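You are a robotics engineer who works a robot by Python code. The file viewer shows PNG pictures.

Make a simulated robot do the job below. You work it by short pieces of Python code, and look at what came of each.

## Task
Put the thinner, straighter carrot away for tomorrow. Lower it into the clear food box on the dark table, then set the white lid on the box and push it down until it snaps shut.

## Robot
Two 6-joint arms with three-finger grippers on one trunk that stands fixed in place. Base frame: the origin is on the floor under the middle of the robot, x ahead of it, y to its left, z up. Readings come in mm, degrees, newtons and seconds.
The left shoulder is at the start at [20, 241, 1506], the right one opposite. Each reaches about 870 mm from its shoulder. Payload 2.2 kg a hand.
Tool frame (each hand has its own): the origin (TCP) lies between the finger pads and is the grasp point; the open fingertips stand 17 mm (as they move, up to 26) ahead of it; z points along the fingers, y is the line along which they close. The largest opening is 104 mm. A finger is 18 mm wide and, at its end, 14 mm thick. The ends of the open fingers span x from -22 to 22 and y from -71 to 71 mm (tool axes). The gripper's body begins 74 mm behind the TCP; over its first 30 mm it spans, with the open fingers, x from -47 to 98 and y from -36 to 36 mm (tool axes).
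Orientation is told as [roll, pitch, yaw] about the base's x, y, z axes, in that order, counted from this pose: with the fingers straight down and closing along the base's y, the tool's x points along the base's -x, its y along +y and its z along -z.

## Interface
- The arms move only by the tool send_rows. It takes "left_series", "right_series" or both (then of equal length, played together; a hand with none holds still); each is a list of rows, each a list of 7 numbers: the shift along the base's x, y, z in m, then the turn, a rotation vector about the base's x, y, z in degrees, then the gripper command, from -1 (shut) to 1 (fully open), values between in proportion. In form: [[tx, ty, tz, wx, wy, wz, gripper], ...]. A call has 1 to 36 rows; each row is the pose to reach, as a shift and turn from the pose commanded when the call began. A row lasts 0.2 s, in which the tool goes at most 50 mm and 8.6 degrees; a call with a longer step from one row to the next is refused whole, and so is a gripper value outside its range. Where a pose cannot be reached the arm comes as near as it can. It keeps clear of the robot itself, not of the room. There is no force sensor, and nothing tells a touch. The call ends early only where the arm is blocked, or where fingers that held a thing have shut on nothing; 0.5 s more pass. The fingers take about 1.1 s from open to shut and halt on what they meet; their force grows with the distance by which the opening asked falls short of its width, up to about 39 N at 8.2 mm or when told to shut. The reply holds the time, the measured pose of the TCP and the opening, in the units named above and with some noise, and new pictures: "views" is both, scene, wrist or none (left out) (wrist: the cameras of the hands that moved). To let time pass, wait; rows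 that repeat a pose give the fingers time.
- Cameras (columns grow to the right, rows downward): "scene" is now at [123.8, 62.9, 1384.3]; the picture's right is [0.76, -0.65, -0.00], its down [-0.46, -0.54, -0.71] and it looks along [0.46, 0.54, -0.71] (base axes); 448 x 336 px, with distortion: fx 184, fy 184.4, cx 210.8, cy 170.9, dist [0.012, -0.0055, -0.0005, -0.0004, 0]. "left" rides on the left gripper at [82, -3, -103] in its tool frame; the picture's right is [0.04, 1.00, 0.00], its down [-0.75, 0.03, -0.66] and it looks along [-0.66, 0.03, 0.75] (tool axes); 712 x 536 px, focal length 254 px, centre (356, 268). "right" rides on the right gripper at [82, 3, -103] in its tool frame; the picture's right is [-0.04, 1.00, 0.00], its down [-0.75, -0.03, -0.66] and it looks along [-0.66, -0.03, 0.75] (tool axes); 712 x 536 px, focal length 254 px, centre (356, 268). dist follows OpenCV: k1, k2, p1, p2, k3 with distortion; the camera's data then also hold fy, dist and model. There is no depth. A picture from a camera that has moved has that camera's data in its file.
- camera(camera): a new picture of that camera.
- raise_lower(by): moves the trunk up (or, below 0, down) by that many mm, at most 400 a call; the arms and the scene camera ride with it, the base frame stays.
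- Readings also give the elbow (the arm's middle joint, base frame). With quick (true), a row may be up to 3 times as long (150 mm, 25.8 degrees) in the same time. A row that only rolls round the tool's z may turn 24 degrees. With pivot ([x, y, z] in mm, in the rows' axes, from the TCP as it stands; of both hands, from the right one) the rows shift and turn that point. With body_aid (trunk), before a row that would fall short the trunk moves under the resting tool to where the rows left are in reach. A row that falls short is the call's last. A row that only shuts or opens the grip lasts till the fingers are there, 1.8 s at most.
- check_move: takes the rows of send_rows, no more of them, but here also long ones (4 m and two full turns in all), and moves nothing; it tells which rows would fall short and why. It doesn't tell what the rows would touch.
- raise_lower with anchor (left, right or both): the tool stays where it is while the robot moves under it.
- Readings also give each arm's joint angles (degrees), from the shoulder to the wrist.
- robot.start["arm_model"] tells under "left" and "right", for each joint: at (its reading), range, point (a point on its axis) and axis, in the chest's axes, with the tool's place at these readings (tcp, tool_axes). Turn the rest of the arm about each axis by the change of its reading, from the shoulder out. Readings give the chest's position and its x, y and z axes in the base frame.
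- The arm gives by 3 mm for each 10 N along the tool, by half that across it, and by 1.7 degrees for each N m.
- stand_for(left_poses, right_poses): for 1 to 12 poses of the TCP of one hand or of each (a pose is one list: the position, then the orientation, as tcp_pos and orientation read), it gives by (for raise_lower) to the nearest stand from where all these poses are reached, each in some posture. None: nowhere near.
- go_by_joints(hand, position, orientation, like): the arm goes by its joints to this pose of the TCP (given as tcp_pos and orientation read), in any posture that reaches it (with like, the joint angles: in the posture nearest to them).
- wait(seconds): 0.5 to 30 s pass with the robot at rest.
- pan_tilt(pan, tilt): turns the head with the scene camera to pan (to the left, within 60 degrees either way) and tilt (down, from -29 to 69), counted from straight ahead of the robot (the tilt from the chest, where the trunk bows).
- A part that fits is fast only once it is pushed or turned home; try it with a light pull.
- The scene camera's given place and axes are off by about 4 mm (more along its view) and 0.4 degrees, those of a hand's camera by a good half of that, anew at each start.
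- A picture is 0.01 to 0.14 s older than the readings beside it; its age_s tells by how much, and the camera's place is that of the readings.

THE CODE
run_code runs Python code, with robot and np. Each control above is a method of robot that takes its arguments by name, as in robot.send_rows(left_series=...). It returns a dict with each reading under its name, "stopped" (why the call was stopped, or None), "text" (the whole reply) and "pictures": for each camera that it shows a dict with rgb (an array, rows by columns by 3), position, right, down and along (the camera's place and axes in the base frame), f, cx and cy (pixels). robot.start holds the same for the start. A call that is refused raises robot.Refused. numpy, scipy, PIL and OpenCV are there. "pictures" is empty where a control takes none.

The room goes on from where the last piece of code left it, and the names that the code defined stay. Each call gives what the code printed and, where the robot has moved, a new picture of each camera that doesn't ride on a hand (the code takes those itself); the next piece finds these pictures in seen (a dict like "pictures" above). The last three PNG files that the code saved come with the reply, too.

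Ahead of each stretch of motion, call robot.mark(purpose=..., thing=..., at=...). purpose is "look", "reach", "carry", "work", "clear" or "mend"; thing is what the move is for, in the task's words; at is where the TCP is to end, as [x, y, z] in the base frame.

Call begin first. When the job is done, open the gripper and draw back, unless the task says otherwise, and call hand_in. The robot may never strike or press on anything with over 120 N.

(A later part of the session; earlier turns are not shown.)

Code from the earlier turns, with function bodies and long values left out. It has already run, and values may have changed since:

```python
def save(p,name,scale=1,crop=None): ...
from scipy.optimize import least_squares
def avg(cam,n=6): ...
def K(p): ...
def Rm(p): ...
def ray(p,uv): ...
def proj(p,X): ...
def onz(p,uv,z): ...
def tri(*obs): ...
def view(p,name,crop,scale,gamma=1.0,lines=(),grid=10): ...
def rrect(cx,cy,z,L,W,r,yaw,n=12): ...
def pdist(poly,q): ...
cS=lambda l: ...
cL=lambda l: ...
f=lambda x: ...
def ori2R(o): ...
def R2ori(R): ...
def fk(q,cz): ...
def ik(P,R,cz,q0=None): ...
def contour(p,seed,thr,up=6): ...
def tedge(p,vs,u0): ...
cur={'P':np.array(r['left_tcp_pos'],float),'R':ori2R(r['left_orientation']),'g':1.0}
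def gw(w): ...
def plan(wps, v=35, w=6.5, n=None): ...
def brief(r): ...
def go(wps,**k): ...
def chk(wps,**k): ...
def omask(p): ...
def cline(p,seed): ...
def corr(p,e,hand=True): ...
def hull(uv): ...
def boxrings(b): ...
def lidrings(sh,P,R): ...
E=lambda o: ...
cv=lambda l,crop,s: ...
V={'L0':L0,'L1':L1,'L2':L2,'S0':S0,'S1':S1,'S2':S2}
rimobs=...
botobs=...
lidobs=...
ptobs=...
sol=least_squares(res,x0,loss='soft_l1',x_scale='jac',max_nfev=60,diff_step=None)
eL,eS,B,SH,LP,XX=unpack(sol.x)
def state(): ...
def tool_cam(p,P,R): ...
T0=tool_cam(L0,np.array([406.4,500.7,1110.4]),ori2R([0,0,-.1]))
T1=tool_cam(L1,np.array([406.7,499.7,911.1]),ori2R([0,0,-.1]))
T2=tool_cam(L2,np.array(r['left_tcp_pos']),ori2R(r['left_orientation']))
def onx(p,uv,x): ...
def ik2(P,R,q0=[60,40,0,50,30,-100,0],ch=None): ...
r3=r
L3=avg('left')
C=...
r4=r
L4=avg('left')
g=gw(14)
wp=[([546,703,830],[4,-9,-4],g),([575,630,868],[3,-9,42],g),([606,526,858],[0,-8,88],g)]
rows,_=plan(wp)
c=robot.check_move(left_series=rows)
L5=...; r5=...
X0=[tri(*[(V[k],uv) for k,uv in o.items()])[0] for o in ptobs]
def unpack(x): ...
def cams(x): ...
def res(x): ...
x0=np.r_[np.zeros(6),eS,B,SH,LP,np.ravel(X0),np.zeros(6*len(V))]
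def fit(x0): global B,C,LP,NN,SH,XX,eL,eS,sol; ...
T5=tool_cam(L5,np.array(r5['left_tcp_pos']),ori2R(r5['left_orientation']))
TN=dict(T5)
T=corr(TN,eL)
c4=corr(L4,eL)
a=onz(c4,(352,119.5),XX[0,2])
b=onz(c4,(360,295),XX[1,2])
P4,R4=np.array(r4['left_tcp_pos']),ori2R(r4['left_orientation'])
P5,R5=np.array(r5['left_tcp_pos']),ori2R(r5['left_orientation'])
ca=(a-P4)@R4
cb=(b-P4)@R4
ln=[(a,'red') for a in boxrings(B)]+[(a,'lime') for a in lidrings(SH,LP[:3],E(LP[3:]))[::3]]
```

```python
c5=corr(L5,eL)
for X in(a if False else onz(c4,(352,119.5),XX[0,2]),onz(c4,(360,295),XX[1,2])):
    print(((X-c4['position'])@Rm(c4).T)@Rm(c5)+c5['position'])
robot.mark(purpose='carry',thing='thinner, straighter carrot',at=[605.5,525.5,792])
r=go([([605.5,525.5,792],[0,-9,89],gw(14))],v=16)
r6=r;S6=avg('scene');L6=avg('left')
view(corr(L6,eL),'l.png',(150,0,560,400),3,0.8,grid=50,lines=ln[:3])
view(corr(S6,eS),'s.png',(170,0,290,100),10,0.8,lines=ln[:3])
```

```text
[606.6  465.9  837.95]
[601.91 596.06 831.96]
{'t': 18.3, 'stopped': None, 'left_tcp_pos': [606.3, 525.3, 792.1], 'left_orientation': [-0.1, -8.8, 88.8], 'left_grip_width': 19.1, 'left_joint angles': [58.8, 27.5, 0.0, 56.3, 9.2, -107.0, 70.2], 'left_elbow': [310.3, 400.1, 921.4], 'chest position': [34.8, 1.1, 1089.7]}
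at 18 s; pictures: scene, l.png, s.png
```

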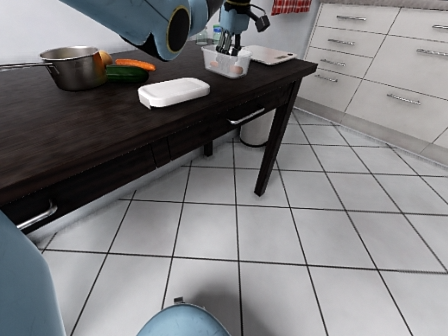

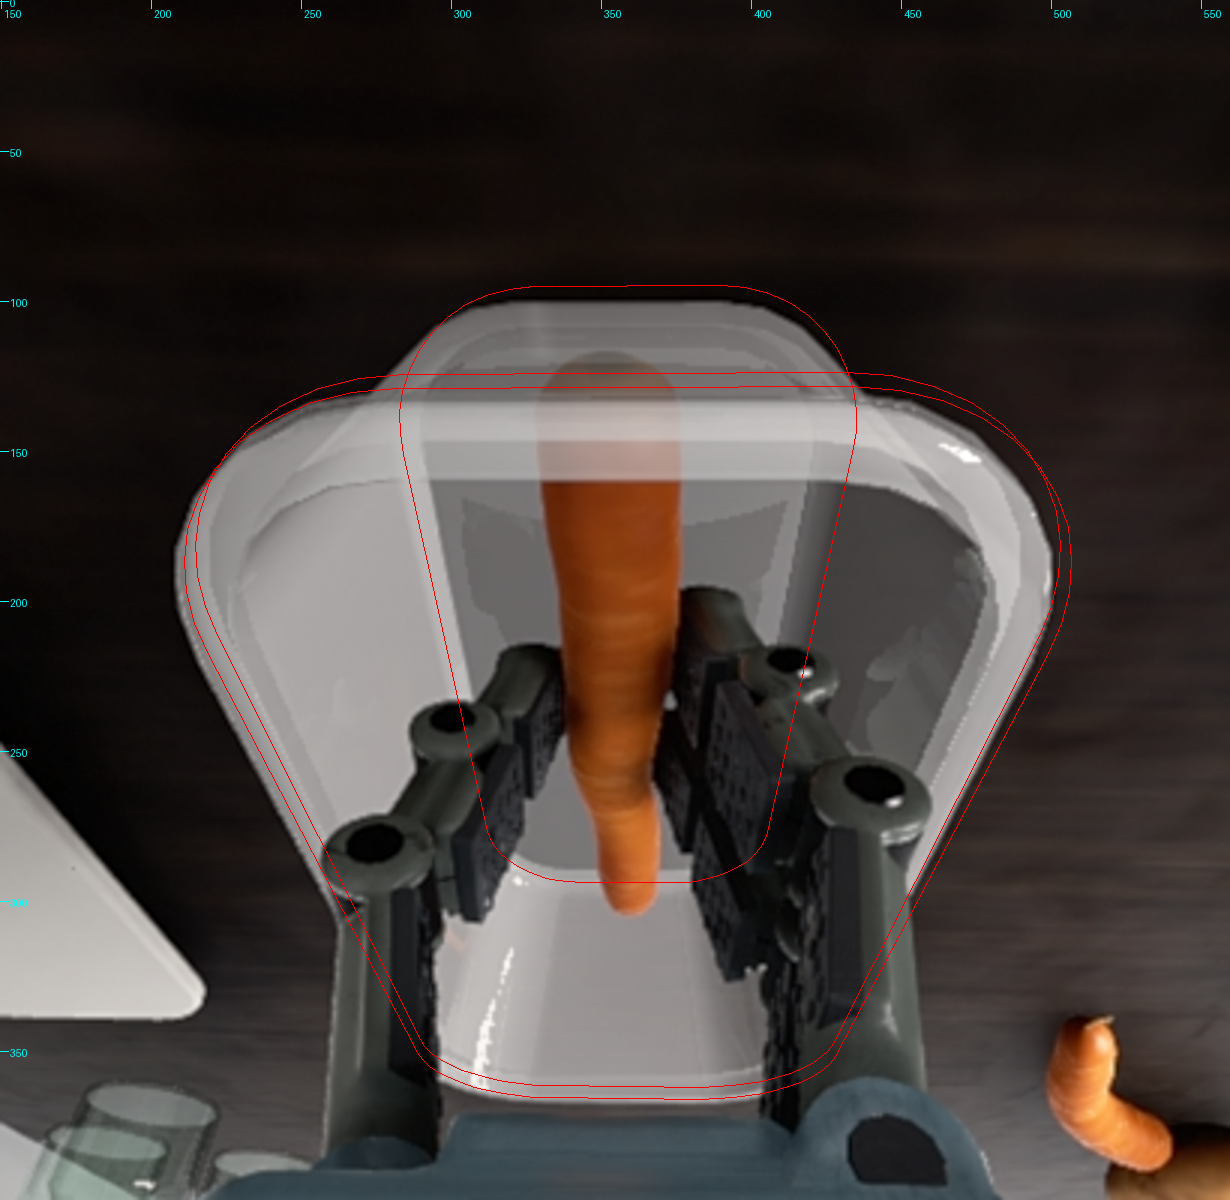

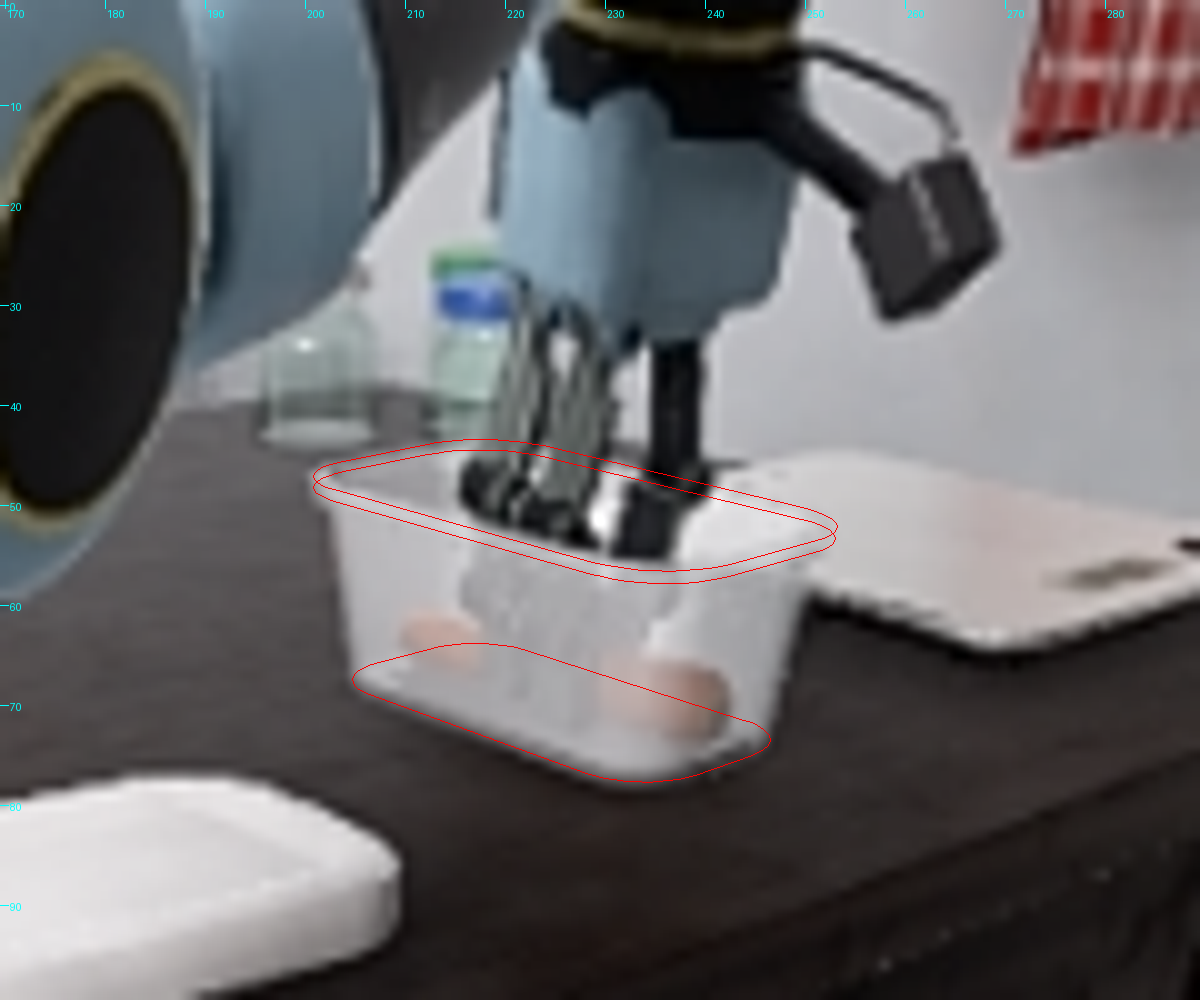

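```python
def chest(z):
    a=np.interp(z,[1091,1200,1306],[7.6,3.9,1.16]);x=np.interp(z,[1091,1200,1306],[34.4,18,6])
    return {'p':np.array([x,0,z]),'R':E([0,a,0])}
for z in(1140,1160,1180):
    print(z)
    for P,o in[([605,526,792+z-1090],[0,-9,89]),([490,505,865],[0,-3,45]),([430,490,850],[0,0,20]),([379,479,830],[0,3,0]),([379,479,780],[0,3,0]),([430,500,830],[0,2,20]),([490,520,855],[0,1,55]),([550,530,860],[0,0,80]),([605,534,860],[0,0,91]),([605,534,805],[0,0,91]),([605,590,830],[0,-12,91])]:
        print(P,o,*ik2(P,ori2R(o),ch=chest(z)))
print(L6['position'],r6['pictures'].keys(),tool_cam(L6,np.array(r6['left_tcp_pos']),ori2R(r6['left_orientation']))['position'],tool_cam(L4,P4,R4)['position'],tool_cam(L3,np.array(r3['left_tcp_pos']),ori2R(r3['left_orientation']))['position'])
```

```text
1140
[605, 526, 842] [0, -9, 89] [  59.   27.    0.   53.    8. -105.   70.] 0.0 [311. 396. 979.]
[490, 505, 865] [0, -3, 45] [  34.   45.    0.   91.   44. -115.   45.] 10.2 [186. 485. 939.]
[430, 490, 850] [0, 0, 20] [  22.   54.    0.  102.   58. -113.   30.] 0.0 [133. 519. 953.]
[379, 479, 830] [0, 3, 0] [   9.   65.    0.  110.   68. -104.   19.] 0.0 [ 85. 551. 993.]
[379, 479, 780] [0, 3, 0] [   6.   58.    0.  107.   60. -102.   14.] 0.0 [ 79. 532. 956.]
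[430, 500, 830] [0, 2, 20] [  22.   52.    0.   98.   56. -113.   27.] 0.0 [134. 513. 946.]
[490, 520, 855] [0, 1, 55] [  36.   45.    0.   85.   45. -115.   52.] 10.3 [193. 485. 944.]
[550, 530, 860] [0, 0, 80] [  51.   36.    0.   67.   27. -115.   65.] 0.4 [265. 441. 962.]
[605, 534, 860] [0, 0, 91] [  65.   30.    0.   44.   15. -106.   69.] 0.0 [ 318.  411. 1011.]
[605, 534, 805] [0, 0, 91] [ 62.  29.   0.  39.  16. -99.  69.] 0.0 [315. 406. 998.]
[605, 590, 830] [0, -12, 91] [ 65.  30.   0.  37.   4. -95.  66.] 0.0 [ 319.  411. 1013.]
1160
[605, 526, 862] [0, -9, 89] [  59.   27.    0.   51.    7. -105.   70.] 0.0 [ 310.  394. 1003.]
[490, 505, 865] [0, -3, 45] [  33.   43.    0.   89.   40. -115.   43.] 1.6 [190. 473. 950.]
[430, 490, 850] [0, 0, 20] [  21.   52.    0.  100.   55. -111.   29.] 0.0 [129. 511. 963.]
[379, 479, 830] [0, 3, 0] [   8.   61.    0.  108.   64. -104.   16.] 0.0 [ 82. 541. 993.]
[379, 479, 780] [0, 3, 0] [   6.   54.    0.  105.   56. -102.   12.] 0.0 [ 77. 520. 959.]
[430, 500, 830] [0, 2, 20] [  21.   50.    0.   96.   53. -111.   25.] 0.0 [131. 505. 956.]
[490, 520, 855] [0, 1, 55] [  36.   43.    0.   82.   41. -115.   50.] 1.1 [198. 474. 956.]
[550, 530, 860] [0, 0, 80] [  49.   35.    0.   65.   26. -112.   65.] 0.0 [261. 438. 977.]
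[605, 534, 860] [0, 0, 91] [  64.   29.    0.   41.   15. -103.   69.] 0.0 [ 316.  408. 1030.]
[605, 534, 805] [0, 0, 91] [ 63.  28.   0.  34.  15. -95.  68.] 0.0 [ 316.  402. 1021.]
[605, 590, 830] [0, -12, 91] [ 66.  29.   0.  32.   3. -91.  66.] 0.0 [ 320.  408. 1036.]
1180
[605, 526, 882] [0, -9, 89] [  59.   26.    0.   50.    7. -104.   69.] 0.0 [ 310.  393. 1026.]
[490, 505, 865] [0, -3, 45] [  32.   41.    0.   87.   38. -113.   42.] 0.0 [187. 467. 963.]
[430, 490, 850] [0, 0, 20] [  19.   50.    0.   99.   52. -110.   27.] 0.0 [126. 503. 972.]
[379, 479, 830] [0, 3, 0] [   7.   57.    0.  106.   60. -104.   14.] 0.0 [ 80. 530. 995.]
[379, 479, 780] [0, 3, 0] [   6.   51.    0.  102.   52. -102.   10.] 0.0 [ 75. 508. 963.]
[430, 500, 830] [0, 2, 20] [  19.   48.    0.   94.   50. -109.   24.] 0.0 [129. 497. 966.]
[490, 520, 855] [0, 1, 55] [  34.   41.    0.   80.   39. -113.   48.] 0.0 [195. 468. 970.]
[550, 530, 860] [0, 0, 80] [  48.   34.    0.   63.   26. -109.   64.] 0.0 [258. 433. 993.]
[605, 534, 860] [0, 0, 91] [ 64.  29.   0.  37.  14. -99.  68.] 0.0 [ 315.  405. 1050.]
[605, 534, 805] [0, 0, 91] [ 64.  27.   0.  27.  13. -89.  67.] 0.0 [ 320.  398. 1051.]
[605, 590, 830] [0, -12, 91] [ 67.  28.   0.  25.   2. -85.  66.] 0.0 [ 323.  404. 1066.]
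[608.6 428.6 882. ] dict_keys([]) [  81.74   -4.51 -103.62] [  79.99   -3.39 -102.76] [  80.57   -4.77 -105.13]
at 18 s; pictures: none, as the robot has not moved
```

```python
robot.mark(purpose='clear',thing='thinner, straighter carrot',at=[605.5,525.5,877])
r=robot.send_rows(left_series=[[0,0,0,0,0,0,gw(29)]]);brief(r);cur['g']=gw(29)
L6b=avg('left',2)
r=robot.raise_lower(by=85);print(r['text'])
r7=r;S7=avg('scene');L7=avg('left')
view(corr(L6b,eL),'l0.png',(150,0,560,400),2,0.8,grid=50,lines=ln[:3])
view(corr(L7,eL),'l.png',(230,40,480,320),4,0.8,grid=50,lines=ln[:3])
view(corr(S7,eS),'s.png',(170,0,290,100),10,0.8,lines=ln[:3])
```

```text
{'t': 19.1, 'stopped': None, 'left_tcp_pos': [605.5, 525.3, 791.3], 'left_orientation': [-0.1, -8.7, 88.8], 'left_grip_width': 26.0, 'left_joint angles': [58.9, 27.5, 0.0, 56.0, 9.2, -106.8, 70.2], 'left_elbow': [311.9, 400.3, 924.6], 'chest position': [34.8, 1.2, 1089.7]}
t: 20.7
left_tcp_pos: [604.9, 526.1, 877.3]
left_orientation: [-0.5, -8.7, 88.9]
left_grip_width: 26.0
left_joint angles: [58.7, 26.3, 0.0, 50.1, 7.3, -103.6, 69.4]
left_elbow: [307.3, 393.7, 1023.8]
right_tcp_pos: [499.1, -241.1, 732.3]
right_orientation: [-0.1, 5.7, -0.1]
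right_grip_width: 103.9
right_joint angles: [28.7, 0.0, 0.0, 83.3, -0.2, -113.4, 0.0]
right_elbow: [206.5, -239.0, 876.0]
trunk travel left (down, up): [-368.0, 374.0]
chest position: [19.7, -0.4, 1175.7]
chest axes: [[0.9973, 0.0, -0.0728], [0.0, 1.0, -0.0003], [0.0728, 0.0003, 0.9973]]
head pan, tilt: [49.5, 44.9]
at 21 s; pictures: scene, l0.png, l.png, s.png
```

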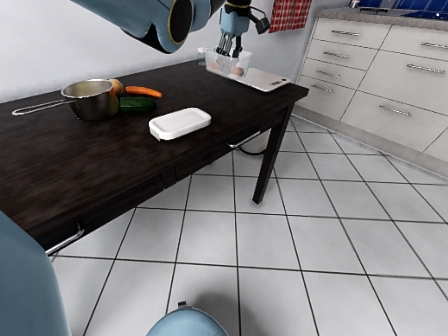

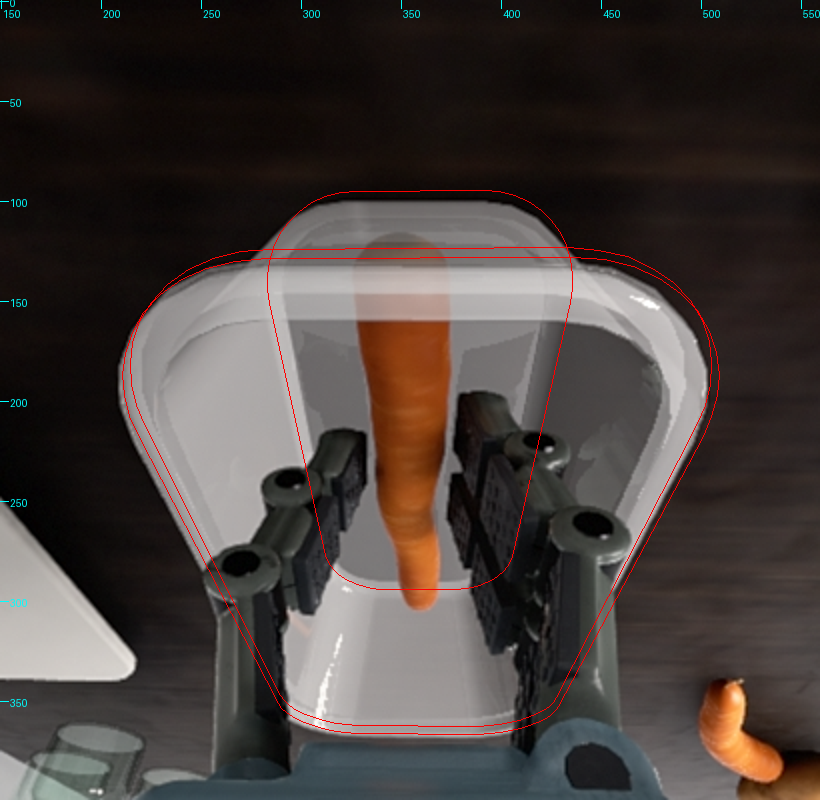

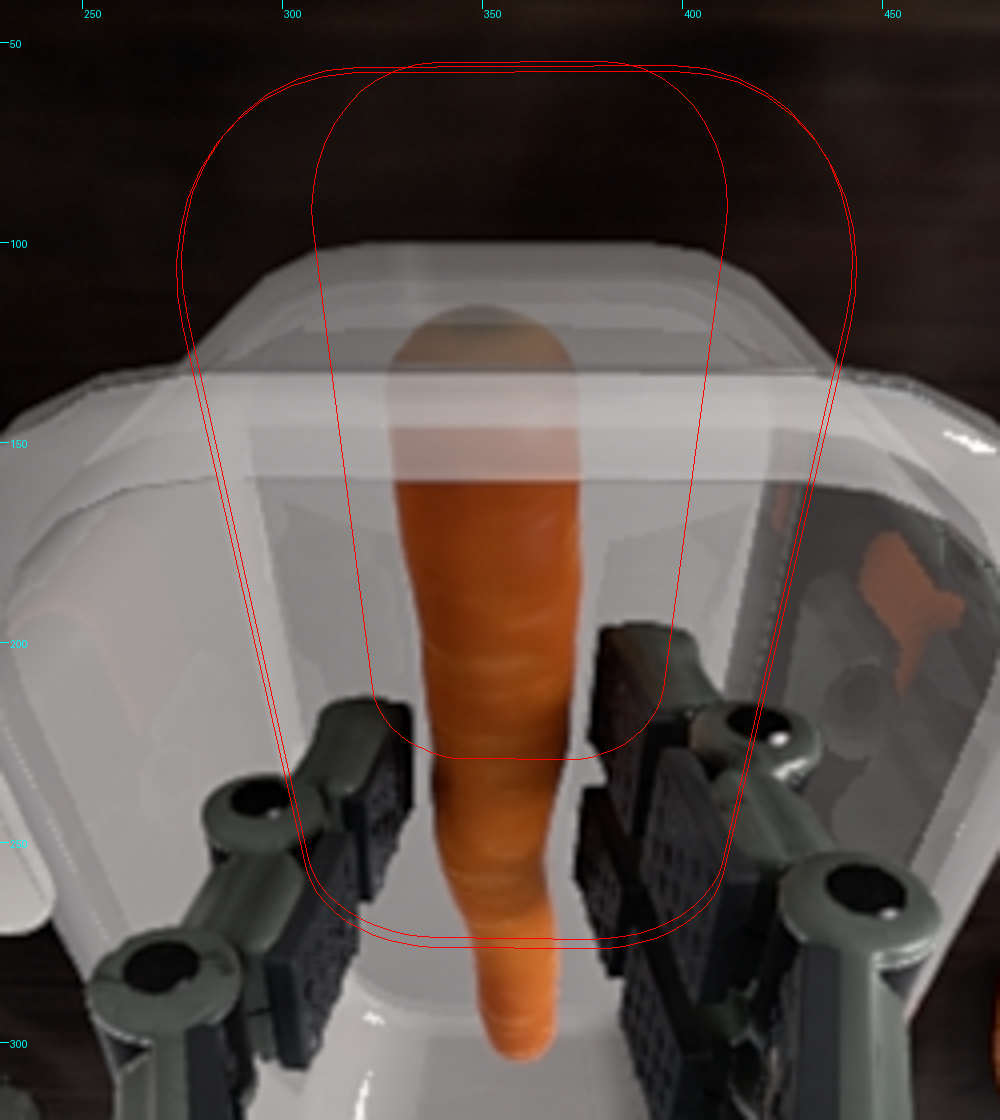

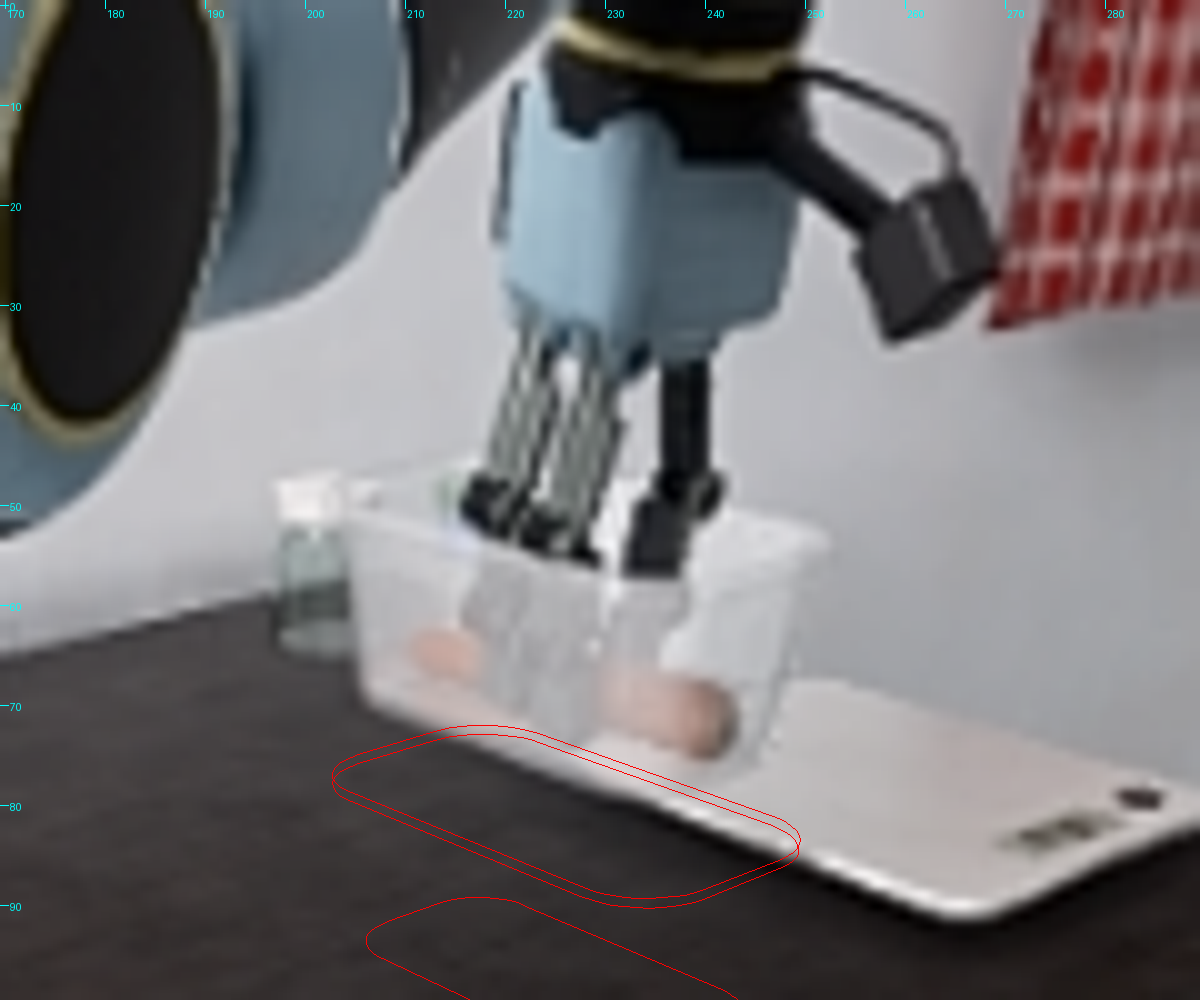

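```python
cur['P']=np.array([605.3,525.8,877.2]);cur['R']=ori2R([-.3,-8.9,89])
wp=[([605.3,525.8,792],[0,-9,89],gw(29))]
rows,_=plan(wp,v=14);c=robot.check_move(left_series=rows);print(c['text'])
if 'every row' in c['text']:
    robot.mark(purpose='mend',thing='clear food box',at=[605.3,525.8,792])
    r=go(wp,v=14)
    r=robot.send_rows(left_series=[[0,0,0,0,0,0,gw(23)]]);brief(r);cur['g']=gw(23)
    S8=avg('scene');L8=avg('left')
    view(corr(L8,eL),'l.png',(190,80,520,380),4,0.8,grid=50,lines=ln[:3])
    view(corr(S8,eS),'s.png',(170,20,290,120),10,0.8,lines=ln[:3])
```

```text
every row is in reach
{'t': 22.8, 'stopped': None, 'left_tcp_pos': [604.2, 525.9, 794.0], 'left_orientation': [-0.2, -9.0, 88.9], 'left_grip_width': 26.0, 'left_joint angles': [56.3, 24.5, 0.0, 39.8, 6.4, -91.2, 69.8], 'left_elbow': [303.4, 387.5, 1007.9], 'chest position': [19.4, -0.5, 1175.8]}
{'t': 28.0, 'stopped': None, 'left_tcp_pos': [603.8, 524.7, 792.8], 'left_orientation': [-0.1, -9.0, 88.9], 'left_grip_width': 22.1, 'left_joint angles': [56.3, 24.6, 0.0, 39.8, 6.4, -91.2, 69.7], 'left_elbow': [303.4, 387.5, 1007.9], 'chest position': [19.4, -0.5, 1175.8]}
at 28 s; pictures: scene, l.png, s.png
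```

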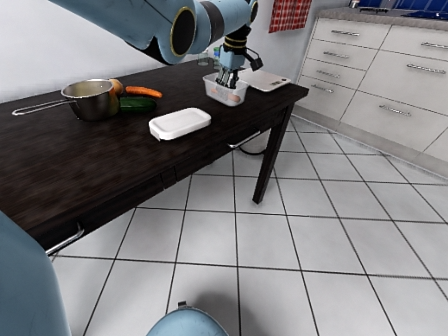

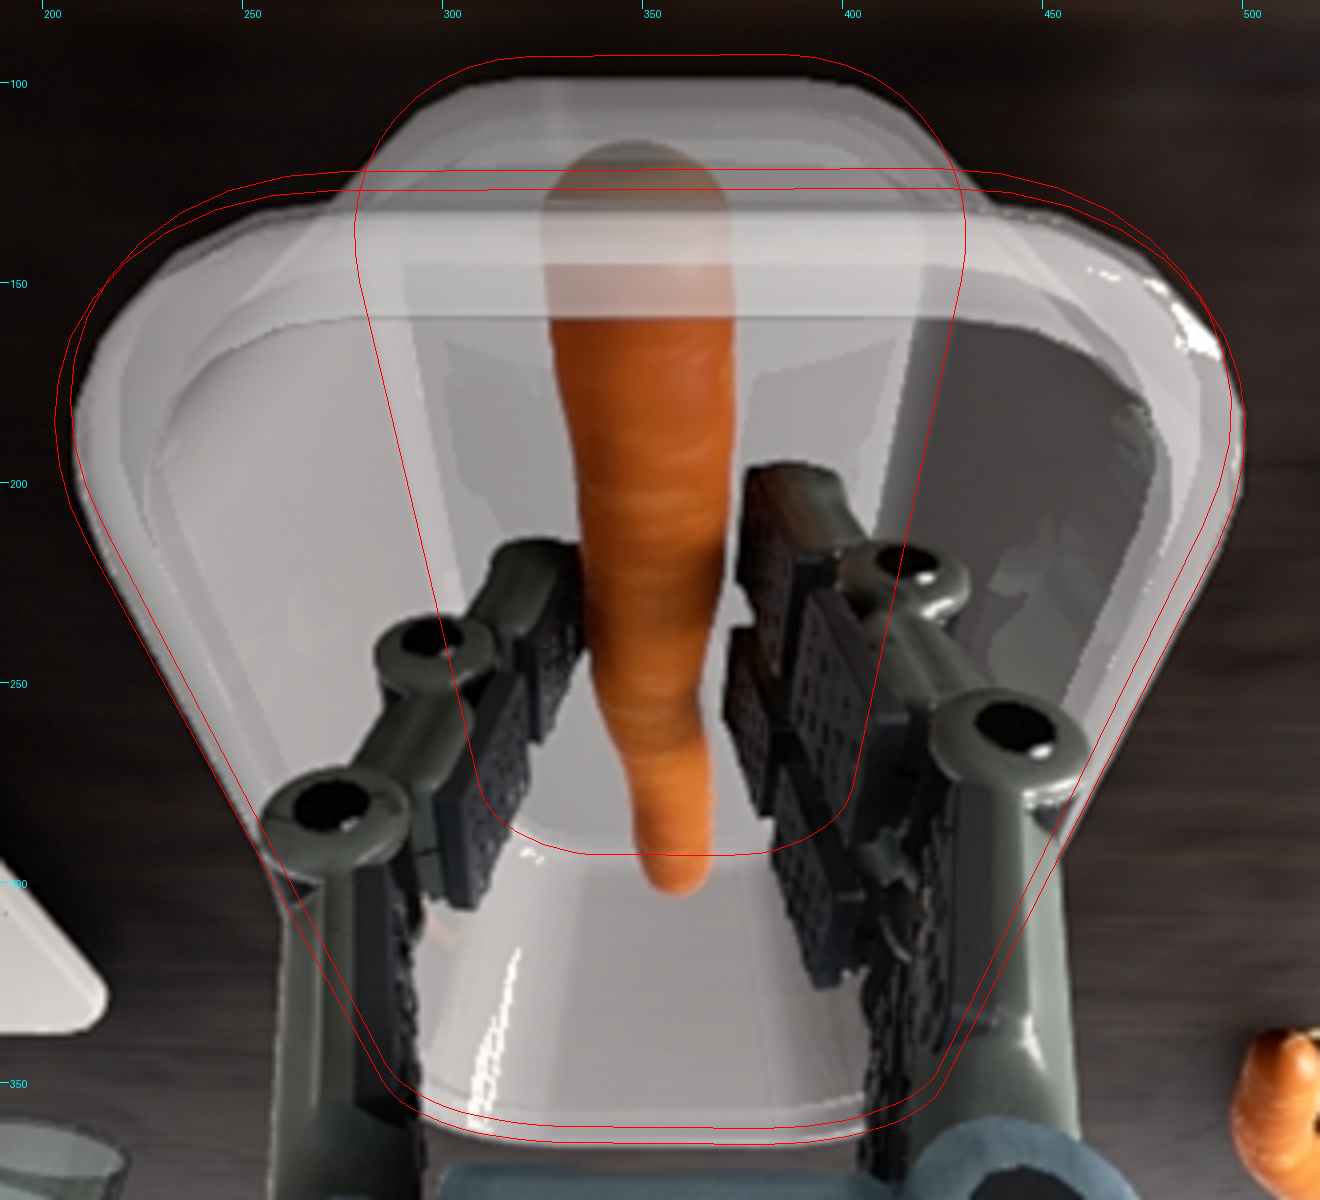

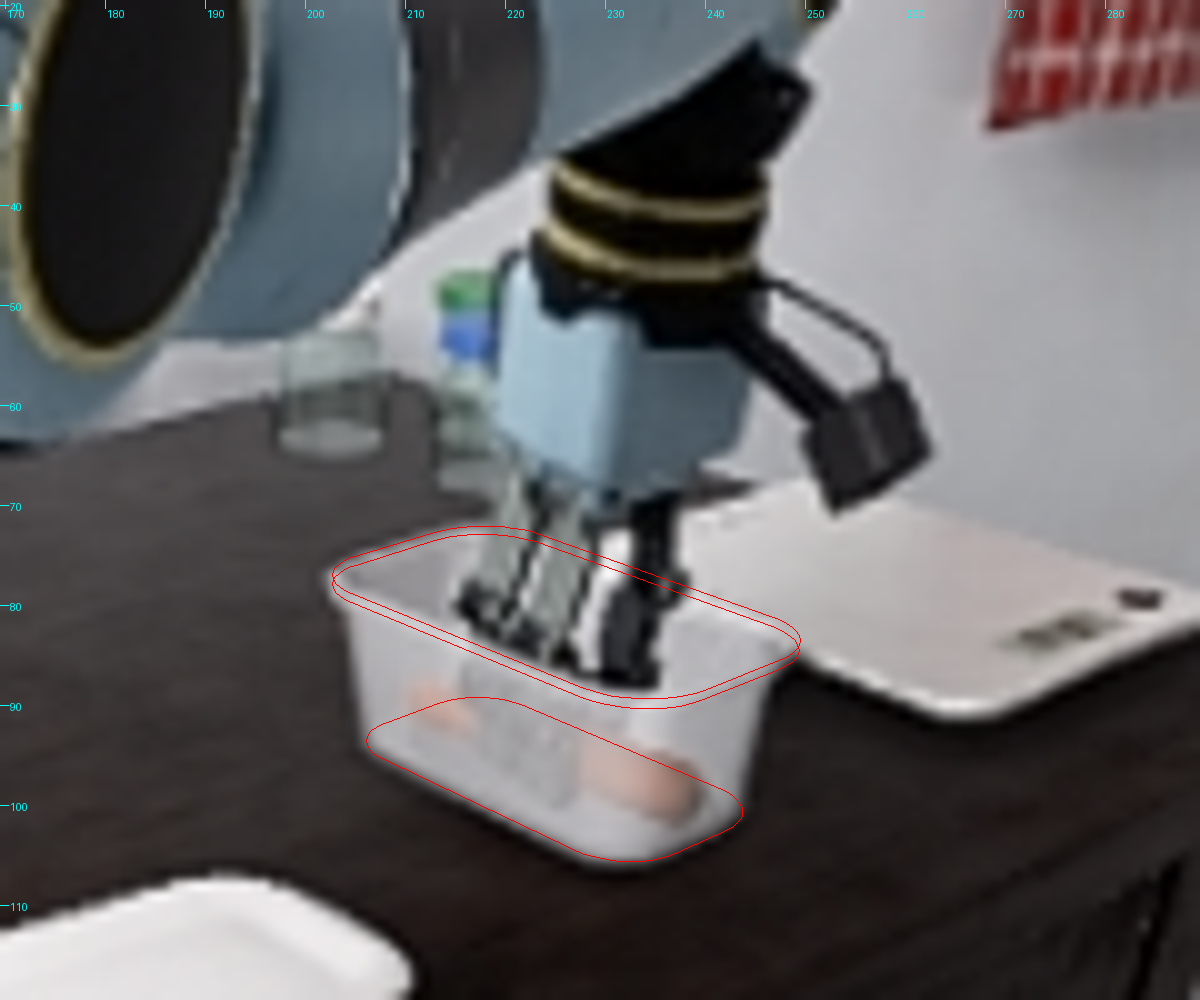

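```python
robot.mark(purpose='clear',thing='thinner, straighter carrot',at=[605.6,525.8,814])
r=go([([605.6,525.8,814],[0,-9,89],gw(23))],v=10)
S9=avg('scene');L9=avg('left')
view(corr(L9,eL),'l.png',(190,60,520,380),3,0.8,grid=50,lines=ln[:3])
view(corr(S9,eS),'s.png',(140,40,270,145),9,0.8,lines=ln)
```

```text
{'t': 28.9, 'stopped': None, 'left_tcp_pos': [604.0, 525.2, 814.1], 'left_orientation': [-0.2, -8.9, 88.9], 'left_grip_width': 22.1, 'left_joint angles': [56.2, 25.0, 0.0, 43.7, 6.8, -95.0, 69.9], 'left_elbow': [303.1, 385.5, 1006.8], 'chest position': [19.3, -0.5, 1175.8]}
at 29 s; pictures: scene, l.png, s.png
```

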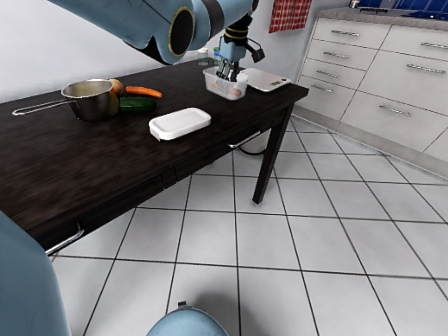

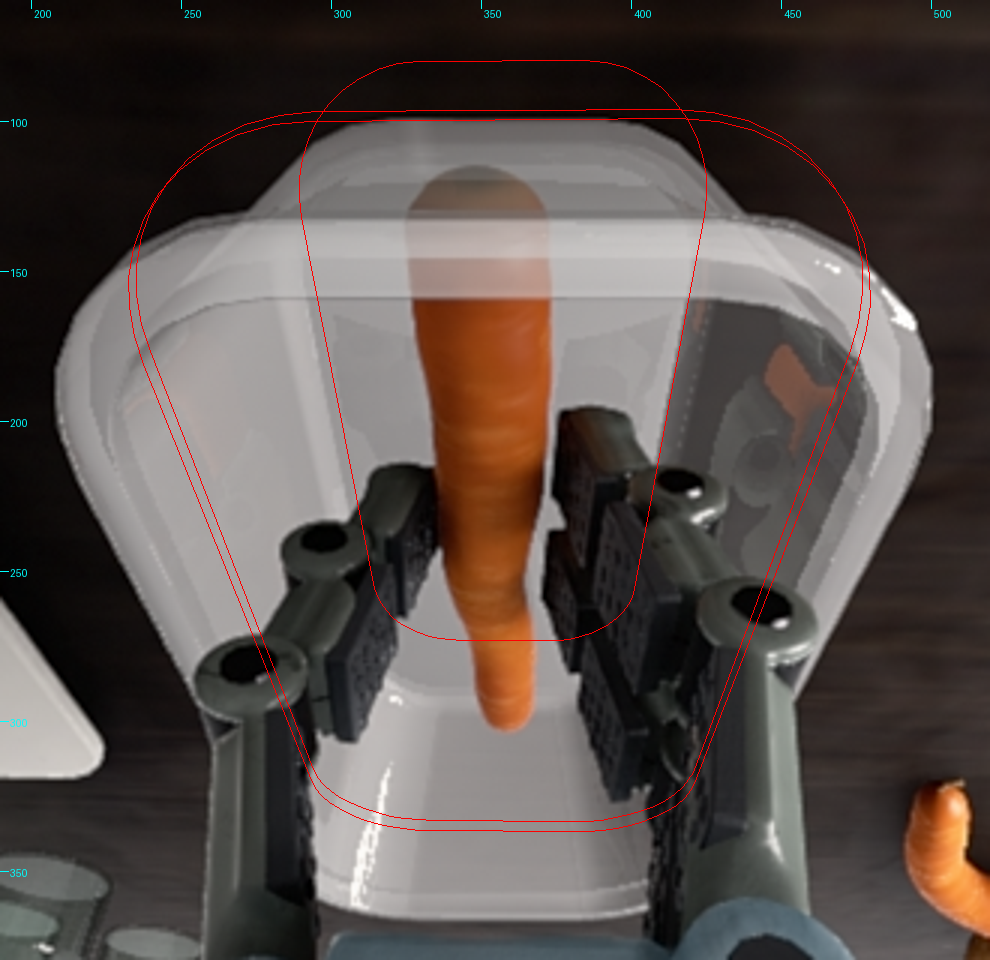

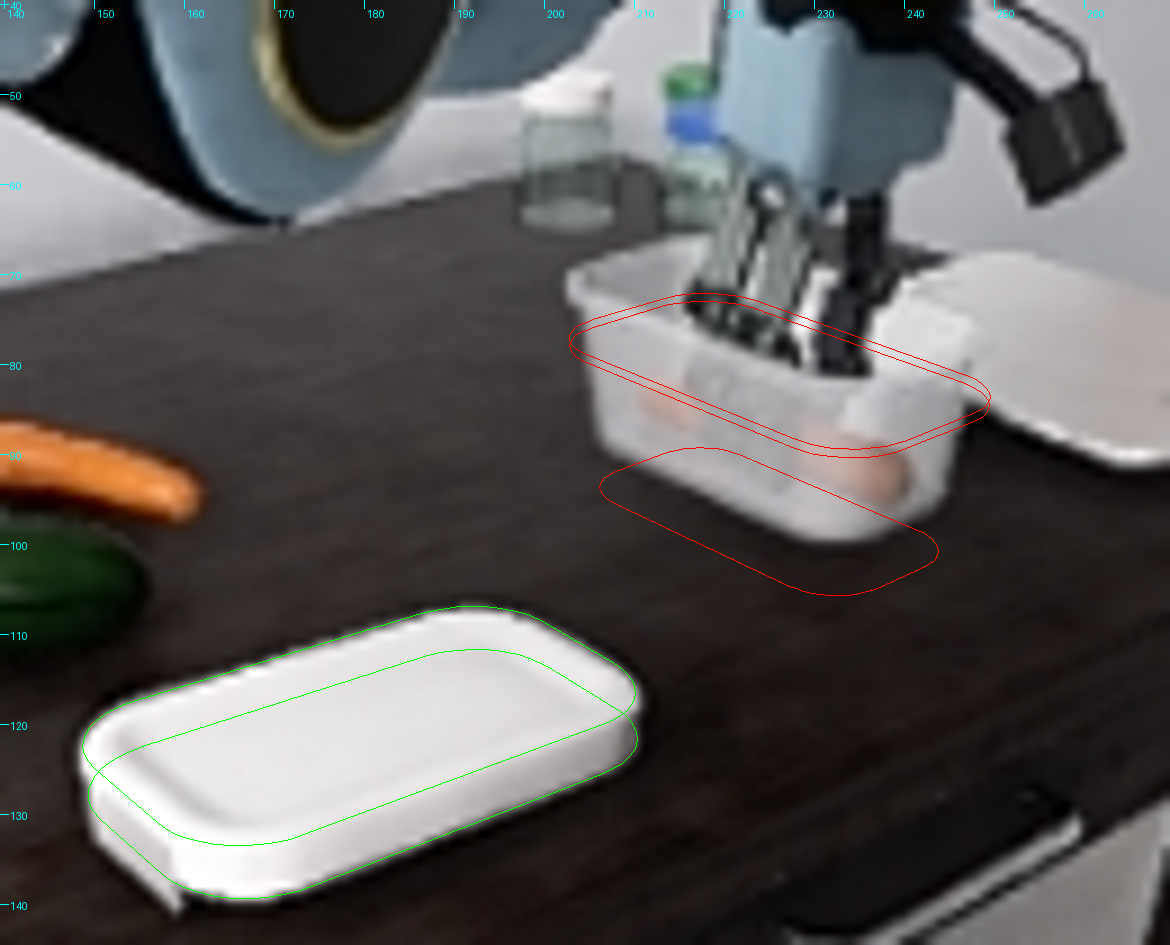

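```python
TN['position']=np.array([81.7,-3.3,-103.2]);T=corr(TN,eL)
print('thumb hub',onx(T,(272.5,280.5),9),'outer',onx(T,(255,285),8))
print('pair hub',onx(T,(443,261.5),22),'outer',onx(T,(461.5,267),21))
print('thumb hub2',onx(T,(297.5,238.5),9),'outer',onx(T,(283,243),8))
print('pair hub2',onx(T,(416,220),22),'outer',onx(T,(432,224),21))
c8=corr(L8,eL)
print('inner rim',onz(c8,cv([(160,490),(270,750),(1155,480),(1075,680),(660,318),(660,1110)],(190,80),4),817))
print('outer rim',onz(c8,cv([(80,500),(230,800),(1243,480),(1090,790),(660,1150)],(190,80),4),816))
view(L9,'l.png',(225,185,490,345),5,0.7)
```

```text
thumb hub [  9.   -33.91 -28.88] outer [  8.   -40.72 -30.8 ]
pair hub [ 22.    33.59 -28.84] outer [ 21.    40.55 -30.58]
thumb hub2 [  9.   -29.09   1.94] outer [  8.   -35.88  -0.96]
pair hub2 [22.   28.54  1.94] outer [21.   36.12  0.48]
inner rim [[644.4  475.24 817.  ]
 [644.53 506.36 817.  ]
 [568.2  472.37 817.  ]
 [567.21 493.98 817.  ]
 [605.86 460.62 817.  ]
 [603.84 600.57 817.  ]]
outer rim [[651.73 477.08 816.  ]
 [651.86 516.17 816.  ]
 [560.92 472.87 816.  ]
 [559.68 511.39 816.  ]
 [603.53 623.26 816.  ]]
at 29 s; pictures: l.png
```

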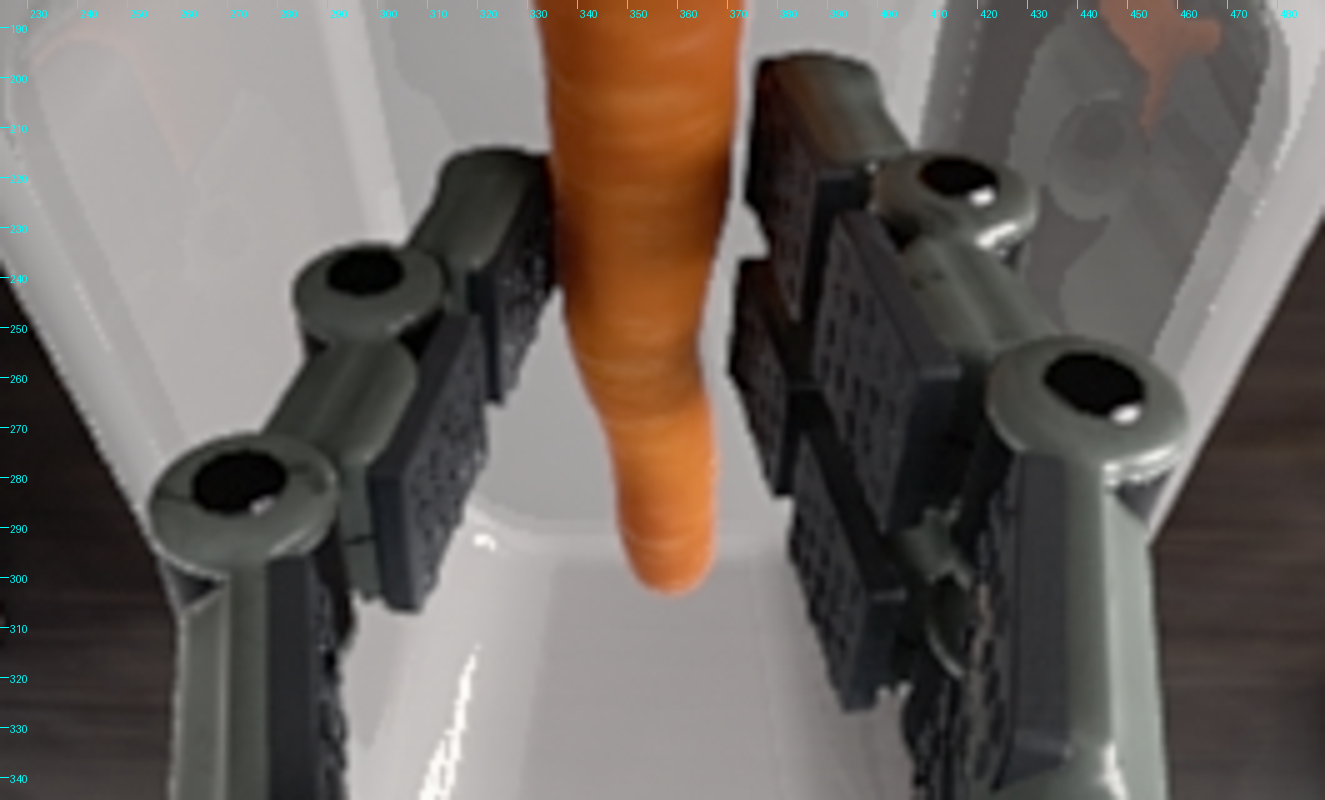

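```python
robot.mark(purpose='mend',thing='thinner, straighter carrot',at=[605.8,526.5,804])
rows,end=plan([([605.6,525.8,792],[0,-9,89],gw(23))],v=10)
rows.append(rows[-1][:6]+[gw(12)])
r=robot.send_rows(left_series=rows);brief(r);cur.update(P=end[0],R=end[1],g=gw(12))
r=go([([605.8,526.5,804],[0,-8.5,90.5],gw(12))],v=6)
S9=avg('scene');L9=avg('left')
view(corr(L9,eL),'l.png',(190,60,520,380),3,0.8,grid=50,lines=ln[:3])
view(corr(S9,eS),'s.png',(170,20,290,120),10,0.8,lines=ln[:3])
```

```text
{'t': 30.5, 'stopped': None, 'left_tcp_pos': [605.3, 524.8, 793.0], 'left_orientation': [-0.1, -8.9, 88.8], 'left_grip_width': 19.6, 'left_joint angles': [56.7, 24.4, 0.0, 39.2, 6.3, -91.0, 69.7], 'left_elbow': [304.8, 382.8, 1007.7], 'chest position': [19.2, -0.7, 1175.8]}
{'t': 31.6, 'stopped': None, 'left_tcp_pos': [605.2, 526.1, 806.1], 'left_orientation': [0.1, -8.3, 90.5], 'left_grip_width': 19.6, 'left_joint angles': [57.4, 24.8, 0.0, 40.0, 6.7, -93.1, 71.0], 'left_elbow': [305.3, 387.0, 1013.6], 'chest position': [19.4, -0.7, 1175.8]}
at 32 s; pictures: scene, l.png, s.png
```

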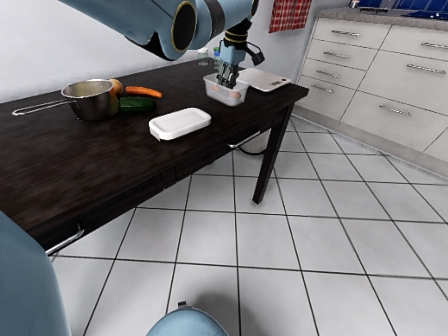

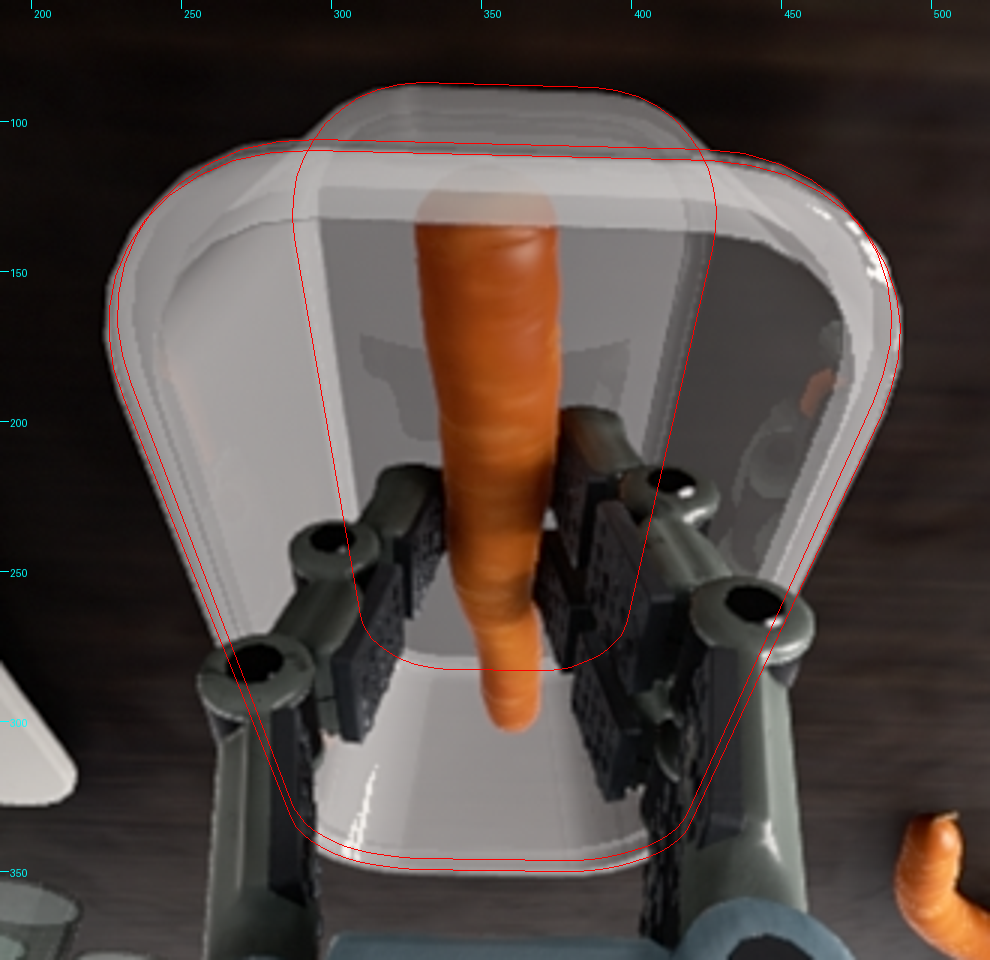

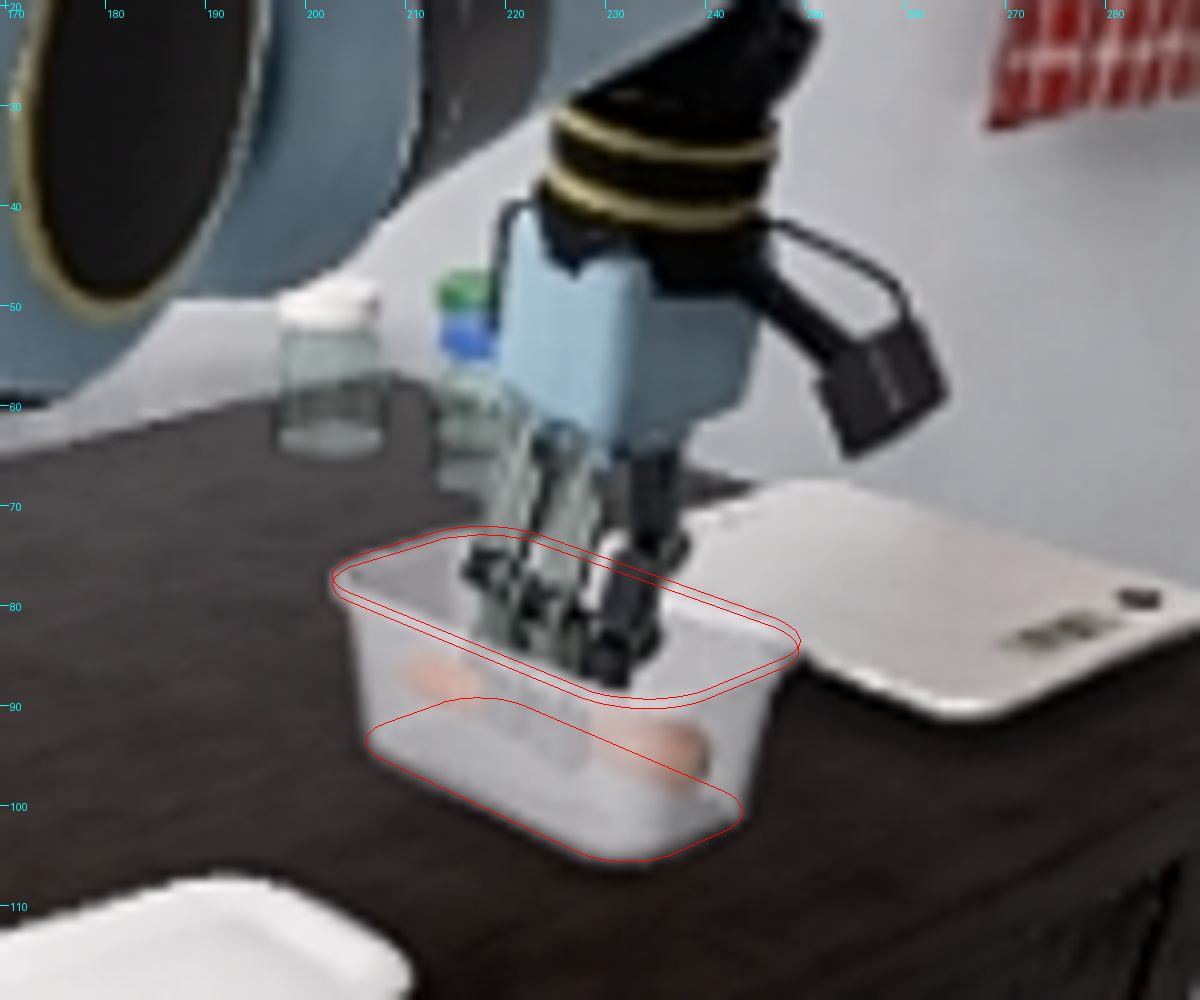

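```python
robot.mark(purpose='clear',thing='thinner, straighter carrot',at=[605.8,526.5,820])
g=gw(23.5)
r=robot.send_rows(left_series=[[0,0,0,0,0,0,g],[0,0,.002,0,0,0,g],[0,0,.008,0,0,0,g],[0,0,.016,0,0,0,g]]);brief(r);cur['g']=g;cur['P']=cur['P']+[0,0,16]
S9=avg('scene');L9=avg('left')
view(corr(L9,eL),'l.png',(190,60,520,380),3,0.8,grid=50,lines=ln[:3])
view(corr(S9,eS),'s.png',(170,20,290,120),10,0.8,lines=ln[:3])
```

```text
{'t': 33.0, 'stopped': None, 'left_tcp_pos': [605.0, 525.3, 821.7], 'left_orientation': [0.1, -8.3, 90.5], 'left_grip_width': 23.5, 'left_joint angles': [57.8, 25.1, 0.0, 42.1, 6.8, -95.6, 71.0], 'left_elbow': [307.5, 385.0, 1016.5], 'chest position': [19.3, -0.6, 1175.8]}
at 33 s; pictures: scene, l.png, s.png
```

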